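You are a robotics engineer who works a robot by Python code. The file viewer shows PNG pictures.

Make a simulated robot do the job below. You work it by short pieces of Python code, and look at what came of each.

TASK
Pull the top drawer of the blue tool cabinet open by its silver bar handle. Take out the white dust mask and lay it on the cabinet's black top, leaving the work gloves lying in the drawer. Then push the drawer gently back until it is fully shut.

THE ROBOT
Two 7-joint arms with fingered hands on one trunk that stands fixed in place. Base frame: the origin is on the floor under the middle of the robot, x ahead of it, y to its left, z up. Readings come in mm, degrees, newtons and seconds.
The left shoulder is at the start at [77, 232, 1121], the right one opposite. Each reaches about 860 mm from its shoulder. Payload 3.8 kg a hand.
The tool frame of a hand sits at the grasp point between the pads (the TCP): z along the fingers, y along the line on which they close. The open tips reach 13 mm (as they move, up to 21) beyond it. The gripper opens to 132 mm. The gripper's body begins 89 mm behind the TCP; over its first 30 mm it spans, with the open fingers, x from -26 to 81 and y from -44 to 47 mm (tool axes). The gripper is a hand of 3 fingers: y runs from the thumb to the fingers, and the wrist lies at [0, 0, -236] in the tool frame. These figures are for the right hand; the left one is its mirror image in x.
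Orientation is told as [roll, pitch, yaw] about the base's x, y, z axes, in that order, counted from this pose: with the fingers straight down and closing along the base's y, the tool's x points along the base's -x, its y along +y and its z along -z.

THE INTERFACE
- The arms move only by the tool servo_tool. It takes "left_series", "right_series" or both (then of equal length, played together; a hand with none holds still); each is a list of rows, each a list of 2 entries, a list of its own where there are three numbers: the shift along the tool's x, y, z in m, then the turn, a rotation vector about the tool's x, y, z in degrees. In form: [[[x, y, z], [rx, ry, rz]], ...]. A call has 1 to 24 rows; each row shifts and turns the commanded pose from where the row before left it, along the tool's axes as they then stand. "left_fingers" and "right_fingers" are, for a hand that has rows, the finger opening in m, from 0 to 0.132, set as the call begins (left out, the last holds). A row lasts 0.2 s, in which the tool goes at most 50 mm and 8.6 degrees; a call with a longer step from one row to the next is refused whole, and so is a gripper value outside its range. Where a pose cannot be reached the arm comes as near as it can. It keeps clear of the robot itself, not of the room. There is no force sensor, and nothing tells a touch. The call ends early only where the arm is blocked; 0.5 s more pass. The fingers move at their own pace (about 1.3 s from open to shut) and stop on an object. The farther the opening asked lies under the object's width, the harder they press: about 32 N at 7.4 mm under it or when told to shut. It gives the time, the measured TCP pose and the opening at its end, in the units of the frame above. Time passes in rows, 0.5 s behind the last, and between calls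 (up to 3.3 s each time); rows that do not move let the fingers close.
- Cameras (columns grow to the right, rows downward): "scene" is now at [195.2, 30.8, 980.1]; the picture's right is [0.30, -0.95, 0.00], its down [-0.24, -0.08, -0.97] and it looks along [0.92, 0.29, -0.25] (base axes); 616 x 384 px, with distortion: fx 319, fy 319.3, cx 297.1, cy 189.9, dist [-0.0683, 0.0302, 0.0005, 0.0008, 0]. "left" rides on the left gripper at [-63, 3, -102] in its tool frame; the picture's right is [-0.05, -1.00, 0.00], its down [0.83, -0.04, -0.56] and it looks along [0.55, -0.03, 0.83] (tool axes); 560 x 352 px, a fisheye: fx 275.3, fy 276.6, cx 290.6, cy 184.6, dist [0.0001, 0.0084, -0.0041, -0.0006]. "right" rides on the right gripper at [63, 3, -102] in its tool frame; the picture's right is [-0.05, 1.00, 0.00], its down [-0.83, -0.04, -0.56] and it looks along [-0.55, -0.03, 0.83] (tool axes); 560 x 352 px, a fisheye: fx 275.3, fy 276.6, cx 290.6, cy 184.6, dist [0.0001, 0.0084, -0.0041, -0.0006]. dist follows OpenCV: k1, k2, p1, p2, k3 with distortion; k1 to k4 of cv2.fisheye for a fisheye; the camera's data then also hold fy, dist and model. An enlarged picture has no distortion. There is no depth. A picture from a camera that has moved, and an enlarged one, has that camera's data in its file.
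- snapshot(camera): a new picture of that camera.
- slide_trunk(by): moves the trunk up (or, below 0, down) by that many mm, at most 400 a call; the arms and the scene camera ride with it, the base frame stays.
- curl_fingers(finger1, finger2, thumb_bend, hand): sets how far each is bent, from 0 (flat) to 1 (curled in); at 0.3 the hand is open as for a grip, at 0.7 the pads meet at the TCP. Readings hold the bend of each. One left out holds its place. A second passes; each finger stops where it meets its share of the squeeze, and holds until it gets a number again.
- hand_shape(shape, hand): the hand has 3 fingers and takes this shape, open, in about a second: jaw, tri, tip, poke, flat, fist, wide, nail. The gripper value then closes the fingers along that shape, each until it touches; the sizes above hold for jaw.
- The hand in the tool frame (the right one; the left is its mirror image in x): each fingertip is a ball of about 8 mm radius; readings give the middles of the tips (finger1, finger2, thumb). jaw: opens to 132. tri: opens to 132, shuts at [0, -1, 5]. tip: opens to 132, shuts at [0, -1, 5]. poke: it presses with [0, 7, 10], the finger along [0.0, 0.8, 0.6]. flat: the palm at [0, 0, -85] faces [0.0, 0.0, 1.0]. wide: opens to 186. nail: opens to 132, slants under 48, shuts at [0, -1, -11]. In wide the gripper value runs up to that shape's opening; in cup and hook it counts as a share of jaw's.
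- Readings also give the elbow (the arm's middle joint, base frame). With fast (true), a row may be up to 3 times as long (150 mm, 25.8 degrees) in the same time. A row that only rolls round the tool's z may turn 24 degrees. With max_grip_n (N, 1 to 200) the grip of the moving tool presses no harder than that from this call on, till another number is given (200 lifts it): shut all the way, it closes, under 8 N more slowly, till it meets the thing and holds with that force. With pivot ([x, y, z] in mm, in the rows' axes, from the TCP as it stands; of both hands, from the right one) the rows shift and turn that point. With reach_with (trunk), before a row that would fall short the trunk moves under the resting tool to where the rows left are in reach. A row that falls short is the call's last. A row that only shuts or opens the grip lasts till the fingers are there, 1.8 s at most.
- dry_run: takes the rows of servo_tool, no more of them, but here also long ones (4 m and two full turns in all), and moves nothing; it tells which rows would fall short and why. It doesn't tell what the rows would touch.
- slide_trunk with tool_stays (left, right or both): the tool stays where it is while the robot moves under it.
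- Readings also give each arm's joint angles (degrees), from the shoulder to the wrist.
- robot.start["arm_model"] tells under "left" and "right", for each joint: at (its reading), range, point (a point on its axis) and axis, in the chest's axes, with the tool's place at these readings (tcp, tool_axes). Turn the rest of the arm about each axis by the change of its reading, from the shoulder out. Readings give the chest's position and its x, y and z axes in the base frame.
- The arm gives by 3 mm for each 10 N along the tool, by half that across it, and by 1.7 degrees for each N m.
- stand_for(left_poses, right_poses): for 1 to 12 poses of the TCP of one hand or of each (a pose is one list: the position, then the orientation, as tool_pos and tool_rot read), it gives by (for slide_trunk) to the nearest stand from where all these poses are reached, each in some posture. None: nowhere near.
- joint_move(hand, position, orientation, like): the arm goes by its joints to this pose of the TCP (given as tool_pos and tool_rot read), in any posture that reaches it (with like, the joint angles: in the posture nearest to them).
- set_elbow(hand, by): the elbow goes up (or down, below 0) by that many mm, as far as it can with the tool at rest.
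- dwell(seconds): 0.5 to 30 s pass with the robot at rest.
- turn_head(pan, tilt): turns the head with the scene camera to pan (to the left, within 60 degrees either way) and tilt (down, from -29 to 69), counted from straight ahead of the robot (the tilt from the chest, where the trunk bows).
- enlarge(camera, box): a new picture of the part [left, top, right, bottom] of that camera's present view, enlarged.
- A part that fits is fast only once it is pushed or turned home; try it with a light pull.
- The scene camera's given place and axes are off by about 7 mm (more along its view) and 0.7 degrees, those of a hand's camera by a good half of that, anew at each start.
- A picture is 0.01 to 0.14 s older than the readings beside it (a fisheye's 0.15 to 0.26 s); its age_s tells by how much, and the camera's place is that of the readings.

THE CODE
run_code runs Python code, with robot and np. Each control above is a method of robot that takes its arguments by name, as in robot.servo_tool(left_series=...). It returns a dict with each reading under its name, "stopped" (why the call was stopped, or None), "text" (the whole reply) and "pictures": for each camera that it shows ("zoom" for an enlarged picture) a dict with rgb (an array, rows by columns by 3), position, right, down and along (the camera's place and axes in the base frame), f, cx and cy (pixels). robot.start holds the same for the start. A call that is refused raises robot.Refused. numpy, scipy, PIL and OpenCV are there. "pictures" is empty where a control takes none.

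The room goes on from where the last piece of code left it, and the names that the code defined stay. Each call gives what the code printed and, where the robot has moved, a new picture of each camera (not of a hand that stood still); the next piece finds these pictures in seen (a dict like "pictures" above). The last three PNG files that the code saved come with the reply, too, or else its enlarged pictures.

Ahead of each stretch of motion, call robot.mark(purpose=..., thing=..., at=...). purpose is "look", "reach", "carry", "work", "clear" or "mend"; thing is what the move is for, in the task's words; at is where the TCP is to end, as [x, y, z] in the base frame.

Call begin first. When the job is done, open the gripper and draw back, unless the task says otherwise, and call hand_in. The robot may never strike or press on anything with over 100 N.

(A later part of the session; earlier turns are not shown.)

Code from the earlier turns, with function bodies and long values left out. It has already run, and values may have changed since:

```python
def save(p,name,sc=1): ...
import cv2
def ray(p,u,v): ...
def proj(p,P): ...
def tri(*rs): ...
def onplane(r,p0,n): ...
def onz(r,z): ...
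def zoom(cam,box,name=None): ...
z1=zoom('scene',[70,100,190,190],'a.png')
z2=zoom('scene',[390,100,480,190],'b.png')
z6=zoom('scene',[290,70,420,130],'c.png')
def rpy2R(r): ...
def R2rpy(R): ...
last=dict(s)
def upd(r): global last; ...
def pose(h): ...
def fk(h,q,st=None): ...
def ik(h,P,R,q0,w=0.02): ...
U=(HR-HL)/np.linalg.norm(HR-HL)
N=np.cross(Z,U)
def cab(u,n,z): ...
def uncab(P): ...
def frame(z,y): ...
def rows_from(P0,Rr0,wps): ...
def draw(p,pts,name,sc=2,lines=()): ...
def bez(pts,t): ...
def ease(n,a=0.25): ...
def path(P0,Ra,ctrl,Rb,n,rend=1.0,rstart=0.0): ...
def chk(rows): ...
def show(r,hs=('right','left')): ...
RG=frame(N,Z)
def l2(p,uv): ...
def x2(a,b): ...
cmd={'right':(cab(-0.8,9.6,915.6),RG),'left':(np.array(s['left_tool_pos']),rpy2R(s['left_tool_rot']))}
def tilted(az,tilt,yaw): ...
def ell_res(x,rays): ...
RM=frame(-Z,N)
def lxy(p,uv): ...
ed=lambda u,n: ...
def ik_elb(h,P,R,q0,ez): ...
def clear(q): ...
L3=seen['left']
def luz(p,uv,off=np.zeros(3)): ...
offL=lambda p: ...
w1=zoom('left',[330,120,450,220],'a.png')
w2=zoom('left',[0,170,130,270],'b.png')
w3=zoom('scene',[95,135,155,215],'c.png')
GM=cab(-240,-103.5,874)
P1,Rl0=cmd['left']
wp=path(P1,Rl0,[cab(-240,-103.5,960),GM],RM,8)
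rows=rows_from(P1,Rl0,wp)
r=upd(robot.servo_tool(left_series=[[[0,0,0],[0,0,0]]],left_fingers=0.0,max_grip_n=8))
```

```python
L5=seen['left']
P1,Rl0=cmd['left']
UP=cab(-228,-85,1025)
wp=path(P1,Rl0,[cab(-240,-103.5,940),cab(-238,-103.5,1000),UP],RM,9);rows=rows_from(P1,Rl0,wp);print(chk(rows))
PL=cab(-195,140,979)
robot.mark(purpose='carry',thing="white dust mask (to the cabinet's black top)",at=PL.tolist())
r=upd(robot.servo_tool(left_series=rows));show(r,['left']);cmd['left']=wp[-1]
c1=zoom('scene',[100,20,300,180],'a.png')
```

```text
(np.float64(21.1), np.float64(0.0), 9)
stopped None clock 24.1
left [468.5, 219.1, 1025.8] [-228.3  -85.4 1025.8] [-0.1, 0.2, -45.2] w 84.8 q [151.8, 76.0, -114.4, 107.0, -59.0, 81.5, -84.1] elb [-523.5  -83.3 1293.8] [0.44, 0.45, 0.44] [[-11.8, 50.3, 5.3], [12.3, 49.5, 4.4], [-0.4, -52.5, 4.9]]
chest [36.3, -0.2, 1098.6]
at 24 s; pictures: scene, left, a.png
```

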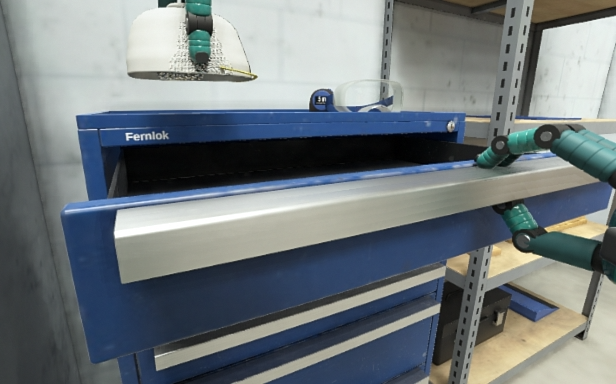

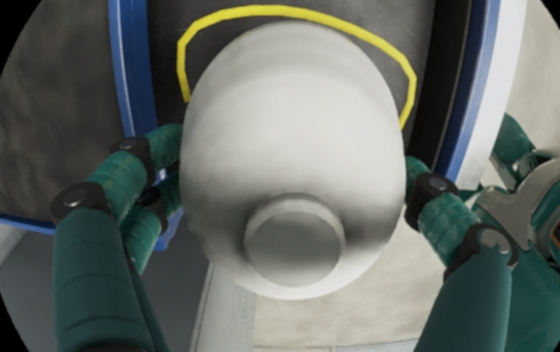

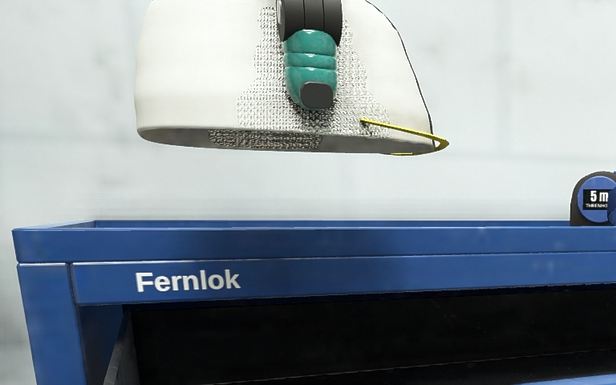

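```python
S6=seen['scene'];L6=seen['left']
for nm,uv,n_ in[('left end',(138,133),-85),('right end',(438,147),-85),('near',(290,130),-130),('far',(290,151),-42),('thumb tip',(312,109),-138)]:
    print(nm,uncab(onplane(ray(c1,*uv),cab(0,n_,0),N)))
print('rim',uncab(onplane(ray(c1,300,227),cab(0,25,0),N)))
c2=zoom('scene',[120,0,265,95],'a.png')
```

```text
left end [-286.8  -85.  1007.6]
right end [-170.3  -85.  1007. ]
near [-239.8 -130.  1006.7]
far [-226.2  -42.  1006.4]
thumb tip [-233.3 -138.  1012.9]
rim [-213.5   25.   971.6]
at 24 s; pictures: a.png
```

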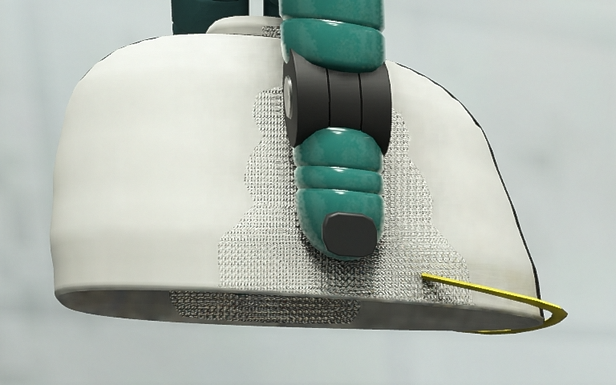

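```python
P1,Rl0=cmd['left']
PL=cab(-195,140,980)
wp=path(P1,Rl0,[cab(-205,90,1030),cab(-195,140,1035),cab(-195,140,1020),PL],RM,14);rows=rows_from(P1,Rl0,wp);print(chk(rows))
q=np.array(last['left_joint angles'])
for P,R in wp:
    q,e=ik('left',P,R,q);print(uncab(P),round(e,1),round(clear(q)))
d=robot.dry_run(left_series=rows);print(d['text'])
if 'every row is in reach' in d['text']:
    robot.mark(purpose='carry',thing="white dust mask (to the cabinet's black top)",at=PL.tolist())
    r=upd(robot.servo_tool(left_series=rows,max_grip_n=3));show(r);cmd['left']=wp[-1]
    c3=zoom('scene',[140,40,300,140],'a.png')
```

```text
(np.float64(22.9), np.float64(0.0), 14)
[-226.9  -76.9 1025.2] 0.0 94
[-225.2  -64.  1025.6] 0.0 91
[-222.8  -46.2 1026.2] 0.0 88
[-219.7  -23.5 1026.9] 0.0 83
[-216.6   -0.9 1027.6] 0.0 80
[-213.4   21.7 1028.2] 0.0 77
[-210.2   44.4 1028.8] 0.0 76
[-206.8   67.  1029. ] 0.0 78
[-203.4   89.6 1028.5] 0.0 83
[-199.8  112.  1026.2] 0.0 91
[-196.4  132.5 1017.4] 0.0 101
[-195.1  139.3 1001.2] 0.0 102
[-195.   140.   988.2] 0.0 100
[-195.  140.  980.] 0.0 98
every row is in reach
left fingertips at the last pose, as now bent (base frame): [[696.0, 380.0, 975.0], [679.0, 398.0, 975.0], [614.0, 317.0, 976.0]]
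stopped None clock 27.4
right [507.8, -62.9, 911.0] [   0.  -255.6  911. ] [91.4, 0.1, -45.2] w 14.9 q [101.2, 66.3, -120.2, 126.0, -63.0, -60.8, 140.0] elb [ 141.1 -654.1 1114.5] [0.62, 0.62, 0.74] [[11.6, 23.3, 3.2], [-11.8, 22.9, 3.3], [0.3, 2.2, -0.3]]
left [652.1, 353.7, 979.5] [-195.1  139.8  979.5] [0.0, 0.1, -45.3] w 81.3 q [126.2, 58.6, -110.8, 46.3, -58.9, 86.7, -126.4] elb [-420.2  -60.1 1216.4] [0.46, 0.46, 0.45] [[-12.1, 48.1, 4.9], [11.9, 48.2, 5.4], [-0.3, -51.7, 4.1]]
chest [32.2, 0.7, 1107.5]
at 27 s; pictures: scene, left, a.png
```

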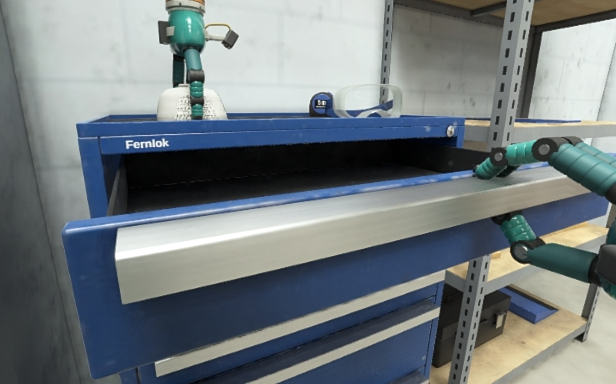

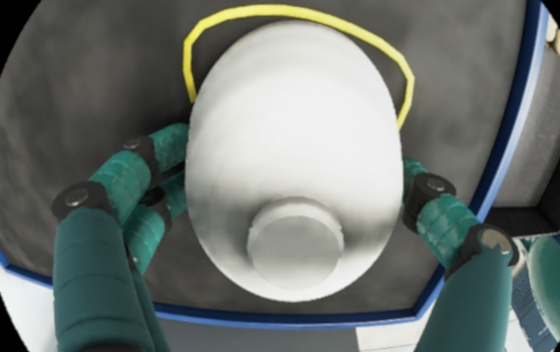

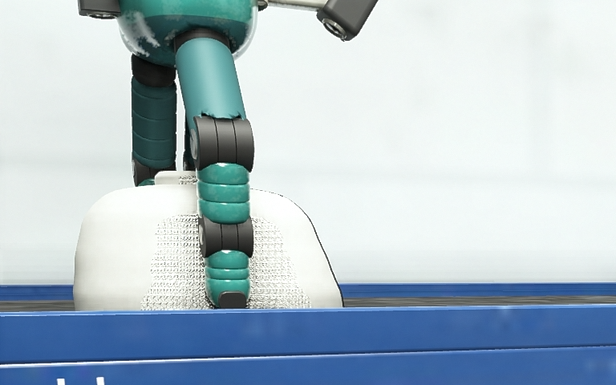

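```python
L7=seen['left']
robot.mark(purpose='clear',thing='white dust mask',at=cab(-230,-20,1130).tolist())
r=upd(robot.servo_tool(left_series=[[[0,0,0],[0,0,0]]],left_fingers=0.132));show(r,['left'])
c4=zoom('scene',[140,40,300,140],'a.png')
```

```text
stopped None clock 28.9
left [652.3, 354.0, 980.0] [-195.2  140.2  980. ] [0.2, 0.1, -45.3] w 131.5 q [126.3, 58.7, -110.8, 46.3, -59.0, 86.8, -126.3] elb [-420.2  -60.1 1216.4] [0.3, 0.3, 0.3] [[-11.8, 74.3, 4.5], [12.2, 74.1, 5.1], [0.4, -75.4, 4.0]]
chest [32.2, 0.8, 1107.5]
at 29 s; pictures: scene, left, a.png
```

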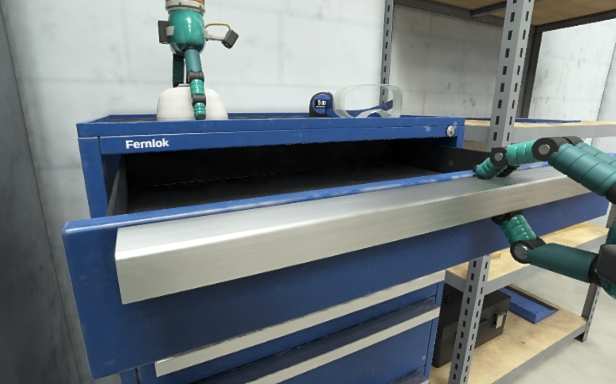

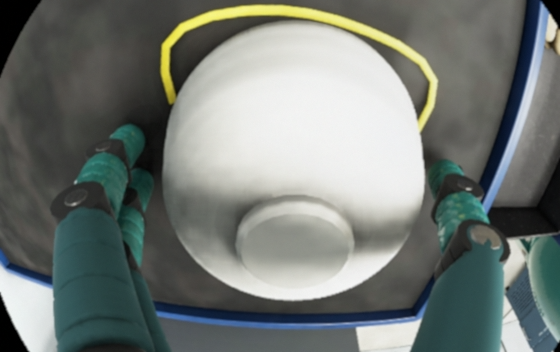

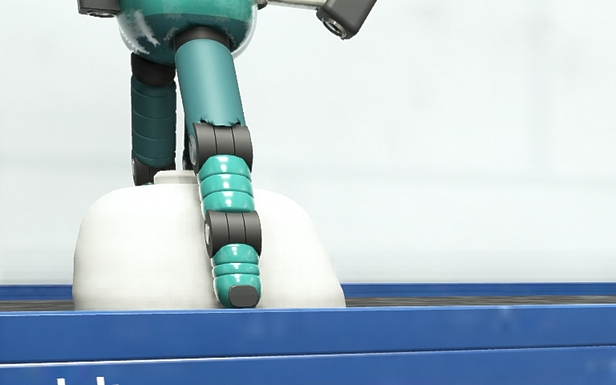

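```python
P1,Rl0=cmd['left']
BK=cab(-130,-60,1140)
wp=path(P1,Rl0,[cab(-195,140,1080),cab(-195,140,1130),cab(-165,60,1140),BK],RM,12);rows=rows_from(P1,Rl0,wp);print(chk(rows))
q=np.array(last['left_joint angles']);mn=1e9
for P,R in wp:
    q,e=ik('left',P,R,q);print(uncab(P),round(e,1),round(clear(q)));mn=min(mn,clear(q))
d=robot.dry_run(left_series=rows);print(d['text'])
if 'every row is in reach' in d['text'] and mn>80:
    robot.mark(purpose='clear',thing='white dust mask',at=BK.tolist())
    r=upd(robot.servo_tool(left_series=rows));show(r);cmd['left']=wp[-1]
    c5=zoom('left',[0,0,560,260],'a.png')
```

```text
(np.float64(33.0), np.float64(0.0), 12)
[-195.   140.   992.4] 0.0 101
[-194.9  139.8 1013. ] 0.0 107
[-194.4  138.3 1041.8] 0.0 117
[-192.2  132.4 1074.1] 0.0 131
[-186.7  116.9 1102.5] 0.0 139
[-177.9   91.4 1121. ] 0.0 137
[-167.9   61.6 1131. ] 0.0 134
[-157.8   30.6 1136.1] 0.0 133
[-147.9   -0.8 1138.7] 0.0 136
[-139.4  -28.4 1139.7] 0.0 140
[-133.5  -48.1 1140. ] 0.0 143
[-130.  -60. 1140.] 0.0 146
every row is in reach
left fingertips at the last pose, as now bent (base frame): [[616.0, 210.0, 1135.0], [599.0, 227.0, 1135.0], [502.0, 114.0, 1136.0]]
stopped None clock 31.7
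right [507.8, -62.8, 910.9] [  -0.  -255.5  910.9] [91.4, 0.1, -45.2] w 14.9 q [102.9, 67.7, -119.8, 127.6, -62.2, -60.3, 139.2] elb [ 146.5 -655.3 1106.6] [0.62, 0.62, 0.74] [[11.6, 23.3, 3.2], [-11.8, 22.9, 3.3], [0.3, 2.2, -0.3]]
left [555.5, 167.2, 1139.8] [-130.2  -60.  1139.8] [0.3, 0.1, -45.2] w 131.6 q [151.4, 55.7, -107.1, 68.6, -52.5, 98.1, -95.9] elb [-417.4 -115.  1317.6] [0.3, 0.3, 0.3] [[-11.8, 74.3, 4.5], [12.2, 74.1, 5.1], [0.4, -75.4, 4.0]]
chest [35.2, -0.9, 1100.0]
at 32 s; pictures: scene, left, a.png
```

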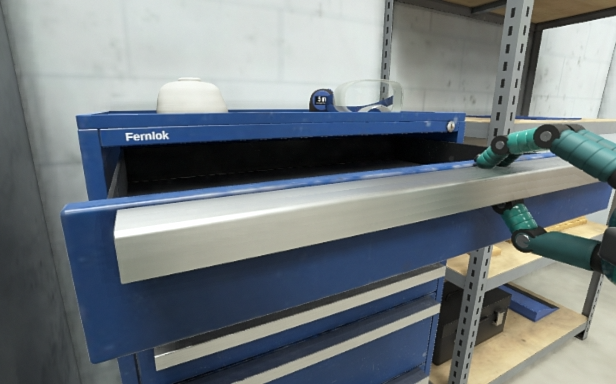

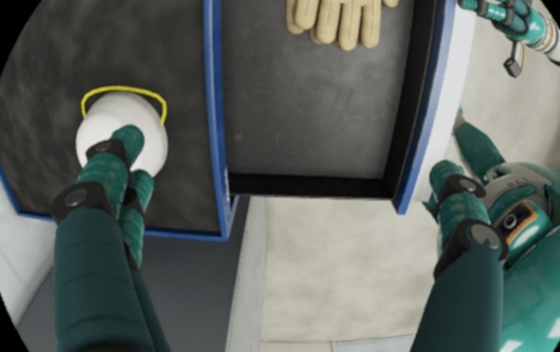

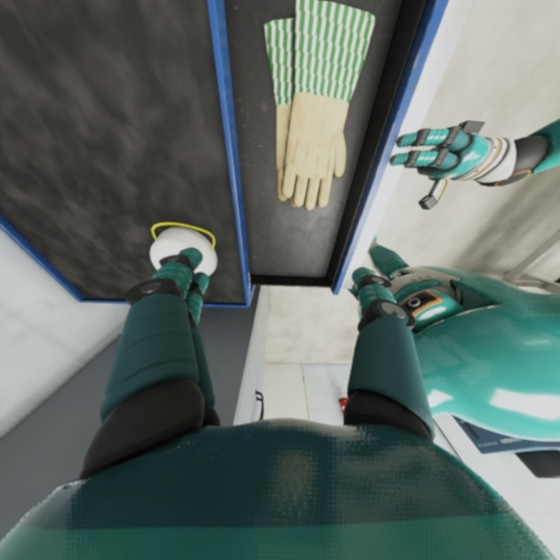

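```python
P0,Rr0=cmd['right'];n0=uncab(P0)[1];END=10.0
st=np.array([5,9,13,16,18,18,18,18,18,18,18,18,17,15,12,10,8,6,4,3,2,2.]);st*= (END-n0)/st.sum()
wp=[(P0+N*d,RG) for d in np.cumsum(st)];rows=rows_from(P0,Rr0,wp);print(chk(rows),uncab(wp[-1][0]))
robot.mark(purpose='work',thing='top drawer (push gently shut)',at=wp[-1][0].tolist())
r=upd(robot.servo_tool(right_series=rows,max_grip_n=200));show(r);cmd['right']=wp[-1]
e1=zoom('scene',[70,100,190,190],'a.png')
e2=zoom('left',[190,60,300,260],'b.png')
```

```text
(np.float64(18.0), np.float64(0.0), 22) [ -0.8  10.  911.6]
stopped None clock 36.4
right [694.1, 121.3, 910.9] [ -0.2   6.4 910.9] [91.8, 0.1, -45.0] w 15.0 q [106.2, 31.4, -106.2, 75.7, -51.0, -41.0, 151.8] elb [  65.6 -467.4 1067.5] [0.62, 0.62, 0.75] [[11.7, 21.8, 2.6], [-11.8, 22.5, 2.6], [-0.1, 5.5, -1.5]]
left [555.1, 167.7, 1141.2] [-130.9  -59.9 1141.2] [0.2, 0.1, -45.3] w 131.6 q [151.2, 55.7, -107.1, 68.6, -52.5, 98.1, -96.0] elb [-419.  -117.3 1315.4] [0.3, 0.3, 0.3] [[-11.8, 74.3, 4.5], [12.2, 74.1, 5.1], [0.4, -75.4, 4.0]]
chest [34.7, 0.2, 1100.7]
at 36 s; pictures: scene, right, a.png, b.png
```

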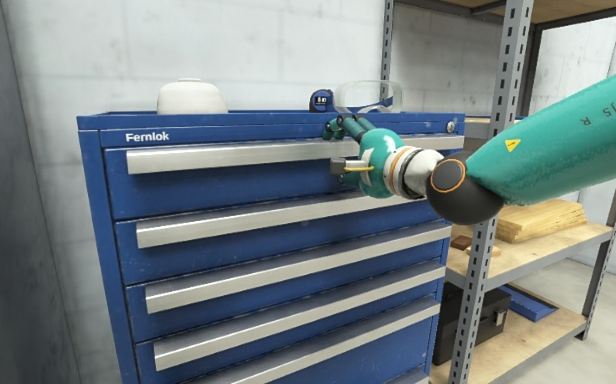

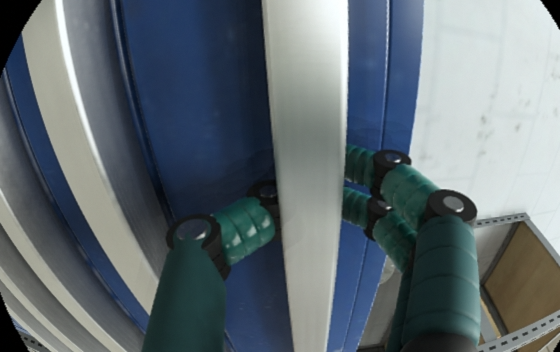

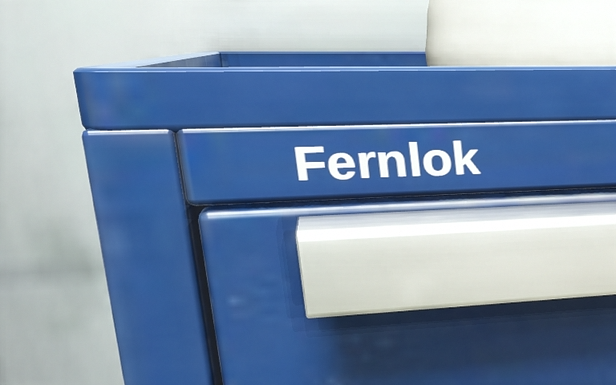

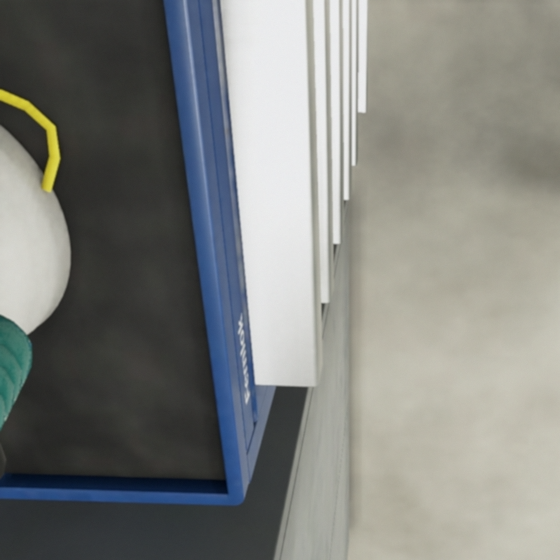

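```python
e3=zoom('left',[235,125,290,190],'a.png')
e4=zoom('scene',[95,130,155,180],'b.png')
e5=zoom('scene',[390,100,480,190],'c.png')
# image registration against the start
def shift(a,b,box):
    x0,y0,x1,y1=box;A=cv2.cvtColor(a['rgb'],cv2.COLOR_RGB2GRAY).astype(np.float32);B=cv2.cvtColor(b['rgb'],cv2.COLOR_RGB2GRAY).astype(np.float32)
    res=cv2.matchTemplate(B[y0-10:y1+10,x0-10:x1+10],A[y0:y1,x0:x1],cv2.TM_CCOEFF_NORMED);j,i=np.unravel_index(res.argmax(),res.shape)
    f=lambda l,c,r:0.5*(l-r)/(l-2*c+r)
    return round(float(i-10+f(*res[j,i-1:i+2])),2),round(float(j-10+f(*res[j-1:j+2,i])),2),round(float(res.max()),3)
print('logo',shift(z1,e1,(290,140,490,190)),'handle corner',shift(z1,e1,(285,295,340,335)),'frame',shift(z1,e1,(150,115,215,150)))
print('right: lock',shift(z2,e5,(355,92,400,145)),'handle',shift(z2,e5,(405,150,440,215)))
```

```text
logo (-2.46, -2.81, 0.977) handle corner (-2.76, -1.92, 0.996) frame (-2.74, -2.93, 0.988)
right: lock (-0.8, -2.66, 0.97) handle (2.42, -2.17, 0.981)
at 36 s; pictures: a.png, b.png, c.png
```

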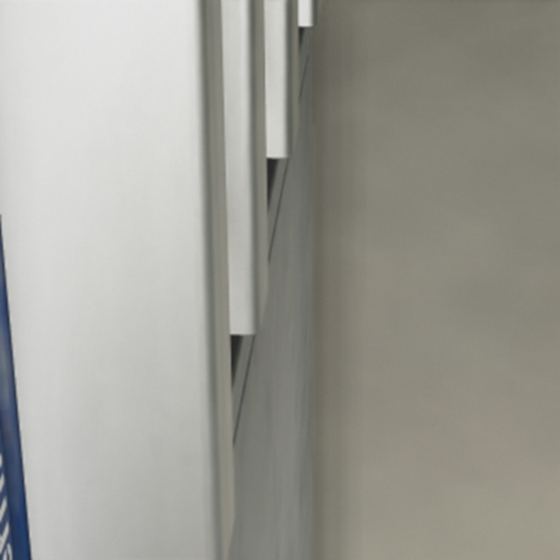

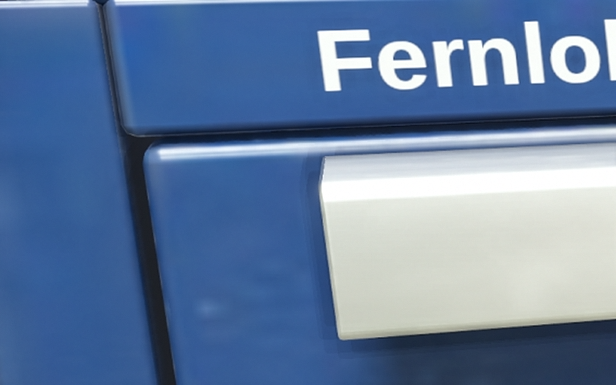

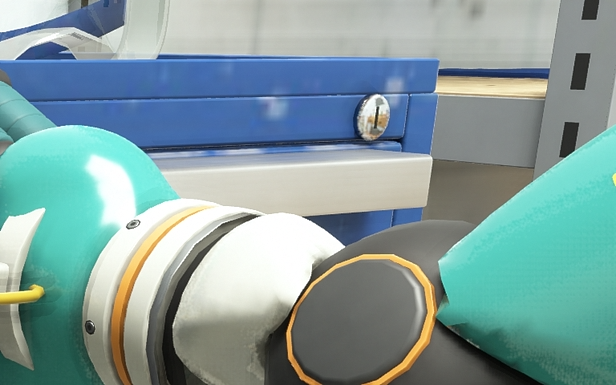

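```python
P0,Rr0=cmd['right']
wp=[(P0+N*d,RG) for d in (1.5,3,4)];rows=rows_from(P0,Rr0,wp)
robot.mark(purpose='work',thing='top drawer (push gently shut)',at=wp[-1][0].tolist())
r=upd(robot.servo_tool(right_series=rows));show(r,['right']);cmd['right']=wp[-1]
e1=zoom('scene',[70,100,190,190],'a.png');e5=zoom('scene',[390,100,480,190],'c.png')
print('logo',shift(z1,e1,(290,140,490,190)),'handle corner',shift(z1,e1,(285,295,340,335)),'frame',shift(z1,e1,(150,115,215,150)))
print('right: lock',shift(z2,e5,(355,92,400,145)),'handle',shift(z2,e5,(405,150,440,215)))
```

```text
stopped None clock 37.1
right [694.5, 121.7, 910.9] [ -0.2   7.  910.9] [91.9, 0.0, -45.0] w 15.8 q [106.7, 30.9, -107.5, 75.1, -51.1, -41.5, 153.1] elb [  63.4 -467.9 1066.8] [0.62, 0.62, 0.75] [[11.7, 21.8, 2.6], [-11.8, 22.5, 2.6], [-0.2, 5.5, -1.6]]
chest [34.4, -0.6, 1099.8]
logo (-1.72, 0.13, 0.988) handle corner (-1.79, 0.9, 0.997) frame (-1.43, 0.27, 0.96)
right: lock (-1.73, -0.42, 0.957) handle (1.05, -0.22, 0.991)
at 37 s; pictures: scene, a.png, c.png
```

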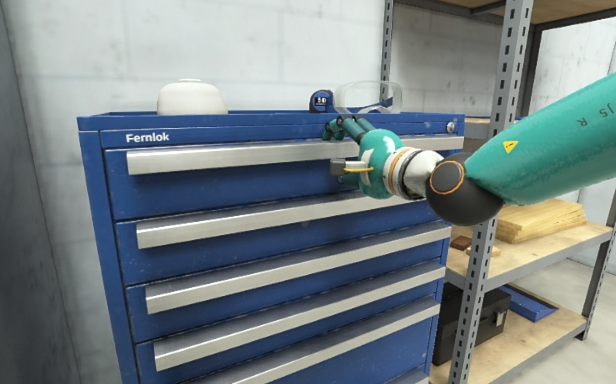

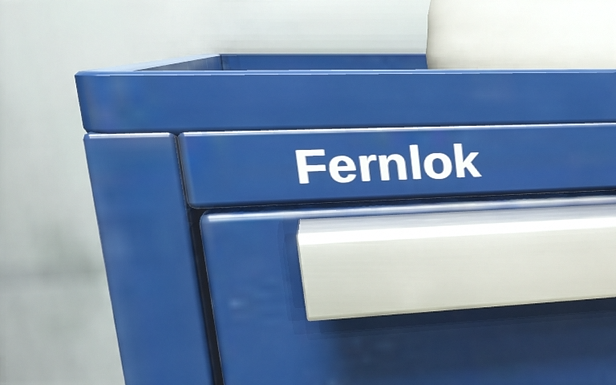

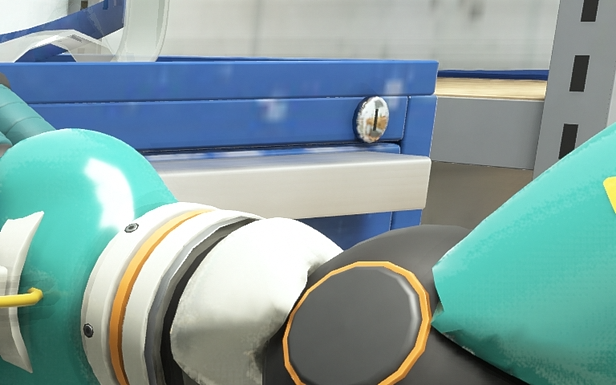

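```python
Ls=robot.snapshot(camera='left')['pictures']['left']
print(proj(Ls,cab(0,15,940)))
f1=zoom('left',[170,0,330,14],'a.png')
f2=zoom('scene',[312,105,372,165],'b.png')
f3=zoom('right',[320,120,440,240],'c.png')
print(proj(f1,cab(0,15,940)))
```

```text
[[222.7 -37.9]]
[[179.2  64.8]]
at 37 s; pictures: a.png, b.png, c.png
```

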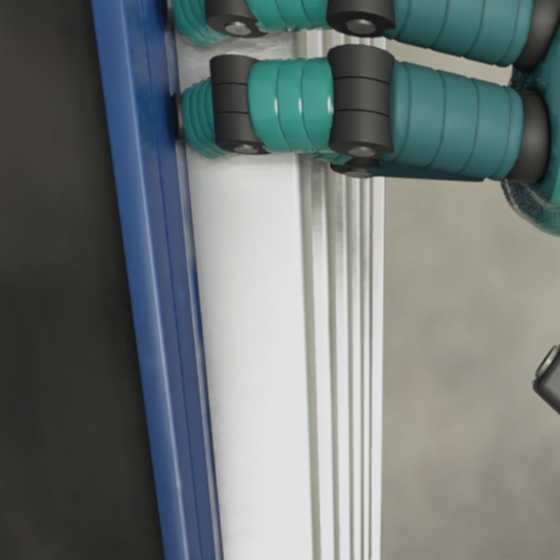

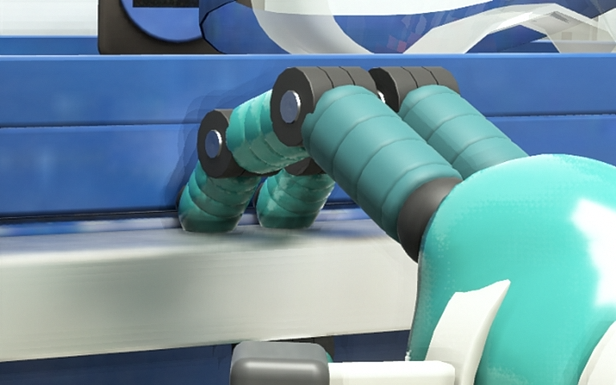

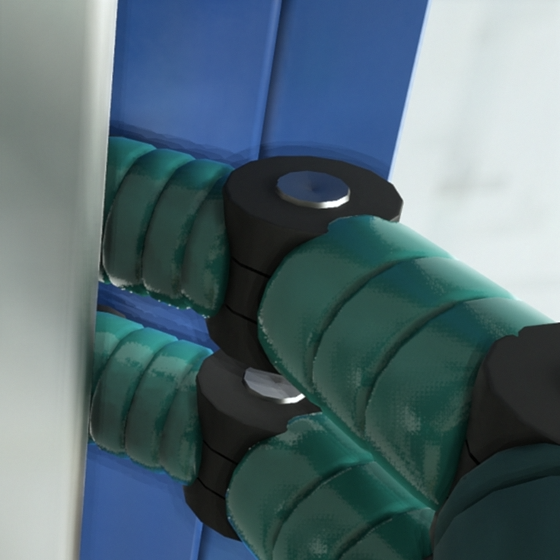

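```python
def ozL(p,uv,z):
    o,d=ray(p,*uv);return uncab(onz((o+offL(p),d),z))
print('nail',ozL(f1,(175,118),936),'handle back',ozL(f1,(190,180),928),'handle front top',ozL(f1,(299,180),927),'front bottom',ozL(f1,(308,180),905))
print('h2',ozL(f1,(323,200),827),'h3',ozL(f1,(342,200),727))
P,R=pose('right');print([uncab(P+R@np.array(t)) for t in last['right_fingertips']])
```

```text
nail [-14.3  17.2 936. ] handle back [-26.2  16.4 928. ] handle front top [-24.3 -16.3 927. ] front bottom [-21.  -16.2 905. ]
h2 [-15.3 -12.  827. ] h3 [ -1.6 -10.1 727. ]
[array([-11.9,   8.8, 932.8]), array([ 11.6,   8.9, 933.5]), array([  0. ,   5.2, 916.3])]
at 37 s; pictures: none, as the robot has not moved
```

```python
P0,Rr0=cmd['right']
wp=[(cab(-0.8,n_,z_),RG) for n_,z_ in[(8,912),(4,913),(2,914.5),(-6,916),(-20,917),(-34,917),(-42,917)]]
robot.mark(purpose='mend',thing='top drawer (1.5 mm short of shut: press it home by the handle)',at=cab(-0.8,-23,917).tolist())
r=upd(robot.servo_tool(right_series=rows_from(P0,Rr0,wp),right_fingers=0.056));show(r,['right']);cmd['right']=wp[-1]
if r['stopped'] is None and abs(uncab(r['right_tool_pos'])[1]+42)<4:
    P0,Rr0=cmd['right']
    wp=[(cab(-0.8,n_,917),RG) for n_ in(-42,-41.5,-40,-36,-32,-29,-26.5,-24.5,-23)]
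    r=upd(robot.servo_tool(right_series=rows_from(P0,Rr0,wp),right_fingers=0.0));show(r,['right']);cmd['right']=wp[-1]
e1=zoom('scene',[70,100,190,190],'a.png');e5=zoom('scene',[390,100,480,190],'c.png')
print('logo',shift(z1,e1,(290,140,490,190)),'handle corner',shift(z1,e1,(285,295,340,335)),'frame',shift(z1,e1,(150,115,215,150)))
print('right: lock',shift(z2,e5,(355,92,400,145)),'handle',shift(z2,e5,(405,150,440,215)))
f1b=zoom('left',[170,0,330,14],'b.png')
```

```text
stopped None clock 38.8
right [660.3, 87.3, 917.7] [  0.3 -41.5 917.7] [90.0, 0.1, -45.3] w 57.2 q [109.0, 39.6, -109.5, 90.4, -45.9, -45.3, 146.3] elb [  91.3 -502.1 1092.9] [0.53, 0.53, 0.53] [[11.6, 36.6, 4.7], [-11.9, 37.2, 4.9], [0.4, -36.8, 3.2]]
chest [34.0, 0.3, 1100.9]
stopped None clock 43.0
right [669.7, 97.7, 919.7] [ -0.5 -27.5 919.7] [90.1, 0.0, -45.3] w 0.0 q [108.5, 37.5, -108.3, 86.4, -46.3, -43.2, 147.2] elb [  84.  -490.5 1089.9] [0.74, 0.74, 0.73] [[11.7, -1.4, 2.3], [-12.3, -1.5, 1.6], [-0.5, 2.5, 0.0]]
chest [32.4, 0.1, 1099.9]
logo (0.42, 0.72, 0.976) handle corner (0.68, 0.16, 0.995) frame (1.03, 0.83, 0.982)
right: lock (-1.79, 0.77, 0.965) handle (-1.78, 0.78, 0.34)
at 43 s; pictures: scene, right, a.png, c.png, b.png
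```

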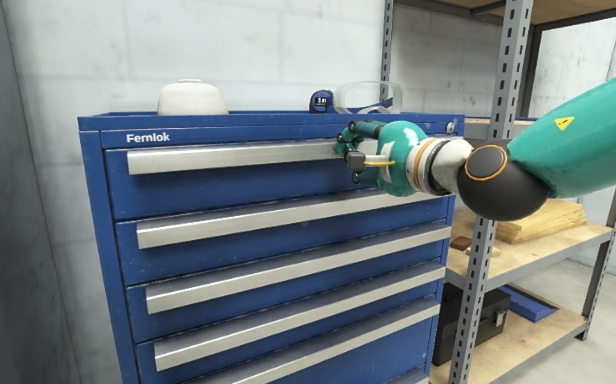

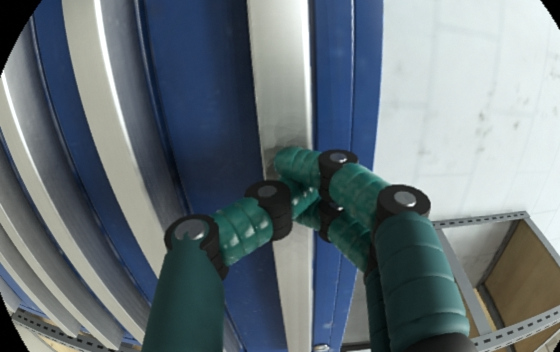

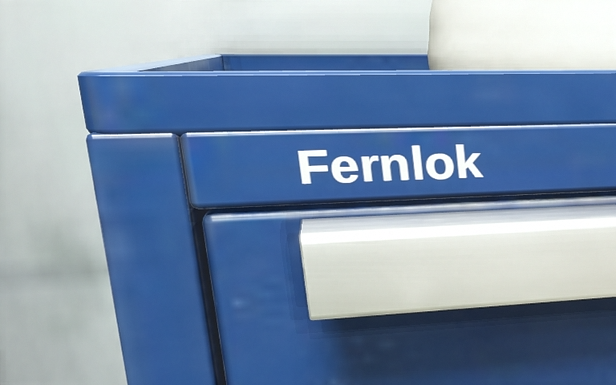

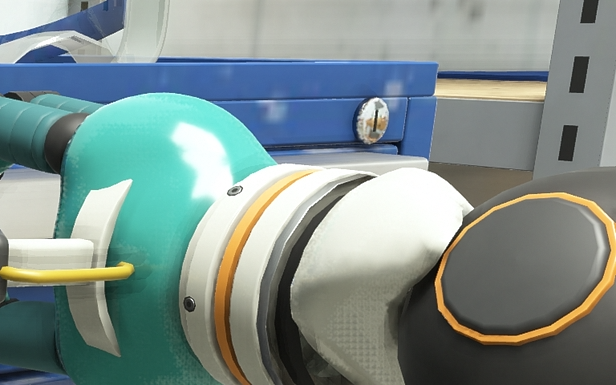

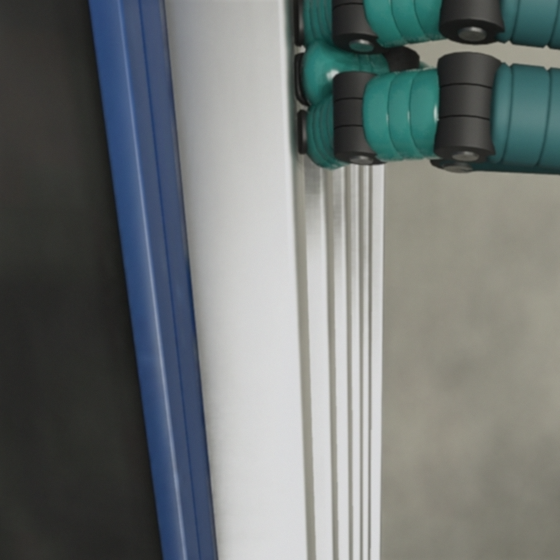

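```python
P0,Rr0=cmd['right']
wp=[(cab(-0.8,n_,917),RG) for n_ in(-37,-58,-82,-106,-128,-143,-150)]
robot.mark(purpose='clear',thing="top drawer's silver bar handle",at=wp[-1][0].tolist())
r=upd(robot.servo_tool(right_series=rows_from(P0,Rr0,wp),right_fingers=0.132));show(r);cmd['right']=wp[-1]
e1=zoom('scene',[70,100,190,190]);e5=zoom('scene',[390,100,480,190],'a.png')
print('logo',shift(z1,e1,(290,140,490,190)),'handle corner',shift(z1,e1,(285,295,340,335)),'frame',shift(z1,e1,(150,115,215,150)))
print('right: lock',shift(z2,e5,(355,92,400,145)),'handle',shift(z2,e5,(405,150,440,215)))
g6=zoom('scene',[290,70,420,130]);print('tape',shift(z6,g6,(95,150,200,250)),'goggles',shift(z6,g6,(210,100,530,255)))
g2=zoom('left',[20,40,290,260],'b.png')
save(robot.snapshot(camera='scene')['pictures']['scene'],'c.png',2)
```

```text
stopped None clock 44.7
right [582.5, 10.1, 918.7] [   0.6 -151.1  918.7] [89.9, 0.1, -45.3] w 131.0 q [107.6, 54.7, -113.5, 113.2, -49.5, -53.8, 140.2] elb [ 128.8 -576.5 1106.4] [0.3, 0.3, 0.31] [[12.5, 73.8, 6.1], [-12.4, 73.0, 5.6], [-0.3, -75.0, 4.4]]
left [553.1, 167.2, 1139.6] [-131.9  -61.7 1139.6] [0.2, 0.0, -45.2] w 131.6 q [151.3, 55.7, -107.0, 68.6, -52.4, 98.1, -96.0] elb [-419.  -117.3 1315.4] [0.3, 0.3, 0.3] [[-11.8, 74.3, 4.5], [12.2, 74.1, 5.1], [0.4, -75.4, 4.0]]
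chest [35.1, 0.3, 1100.0]
logo (-0.2, -3.24, 0.986) handle corner (-0.29, -3.78, 0.993) frame (0.03, -3.51, 0.921)
Traceback (most recent call last):
  File "code39", line 8, in <module>
    print('right: lock',shift(z2,e5,(355,92,400,145)),'handle',shift(z2,e5,(405,150,440,215)))
                        ~~~~~^^^^^^^^^^^^^^^^^^^^^^^^
  File "code34", line 10, in shift
    return round(float(i-10+f(*res[j,i-1:i+2])),2),round(float(j-10+f(*res[j-1:j+2,i])),2),round(float(res.max()),3)
                                                                    ~^^^^^^^^^^^^^^^^^
TypeError: shift.<locals>.<lambda>() missing 3 required positional arguments: 'l', 'c', and 'r'
at 45 s; pictures: scene, right, a.png
```

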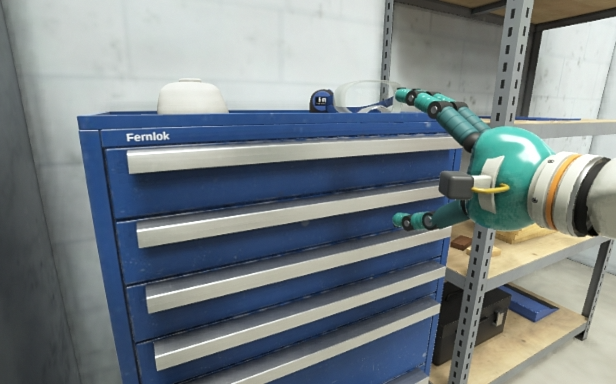

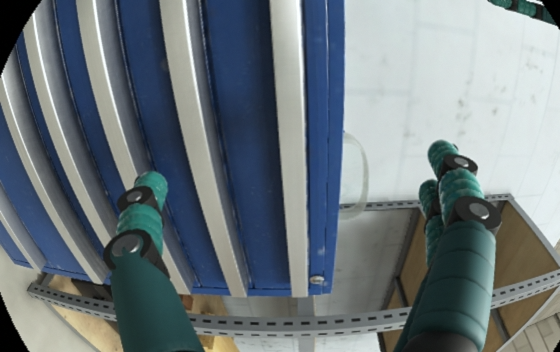

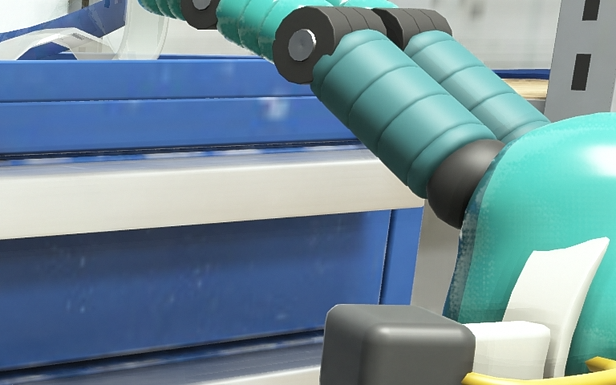

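```python
g6=zoom('scene',[290,70,420,130]);print('tape',shift(z6,g6,(95,150,200,250)),'goggles',shift(z6,g6,(210,100,470,255)))
g2=zoom('left',[20,40,290,260],'a.png')
g3=zoom('left',[170,0,330,14],'b.png')
g4=zoom('scene',[70,60,420,260],'c.png')
```

```text
tape (-0.03, -1.74, 0.987) goggles (0.01, -2.02, 0.997)
at 45 s; pictures: a.png, b.png, c.png
```

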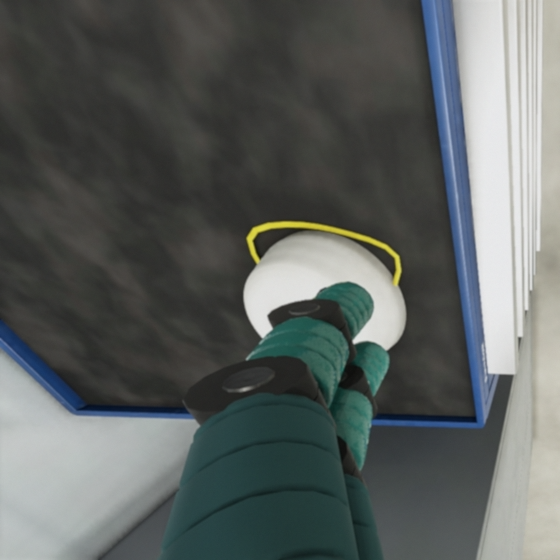

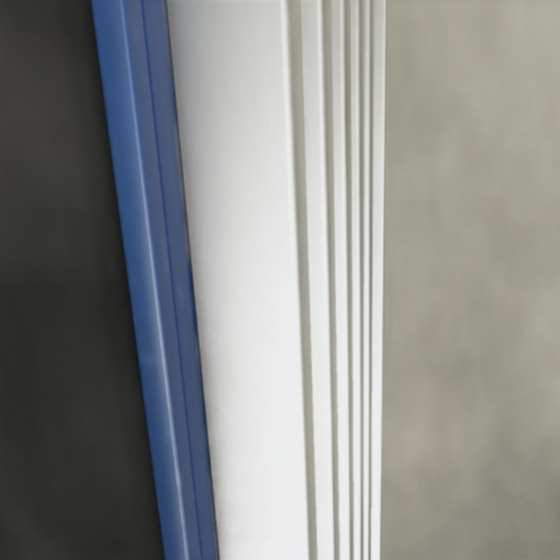

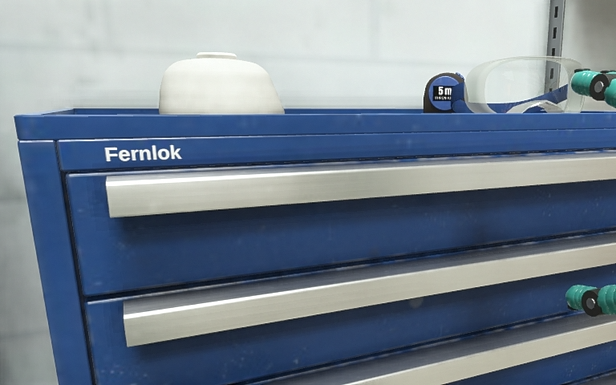

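Request:
hand_in()

```text
Handed in.
```

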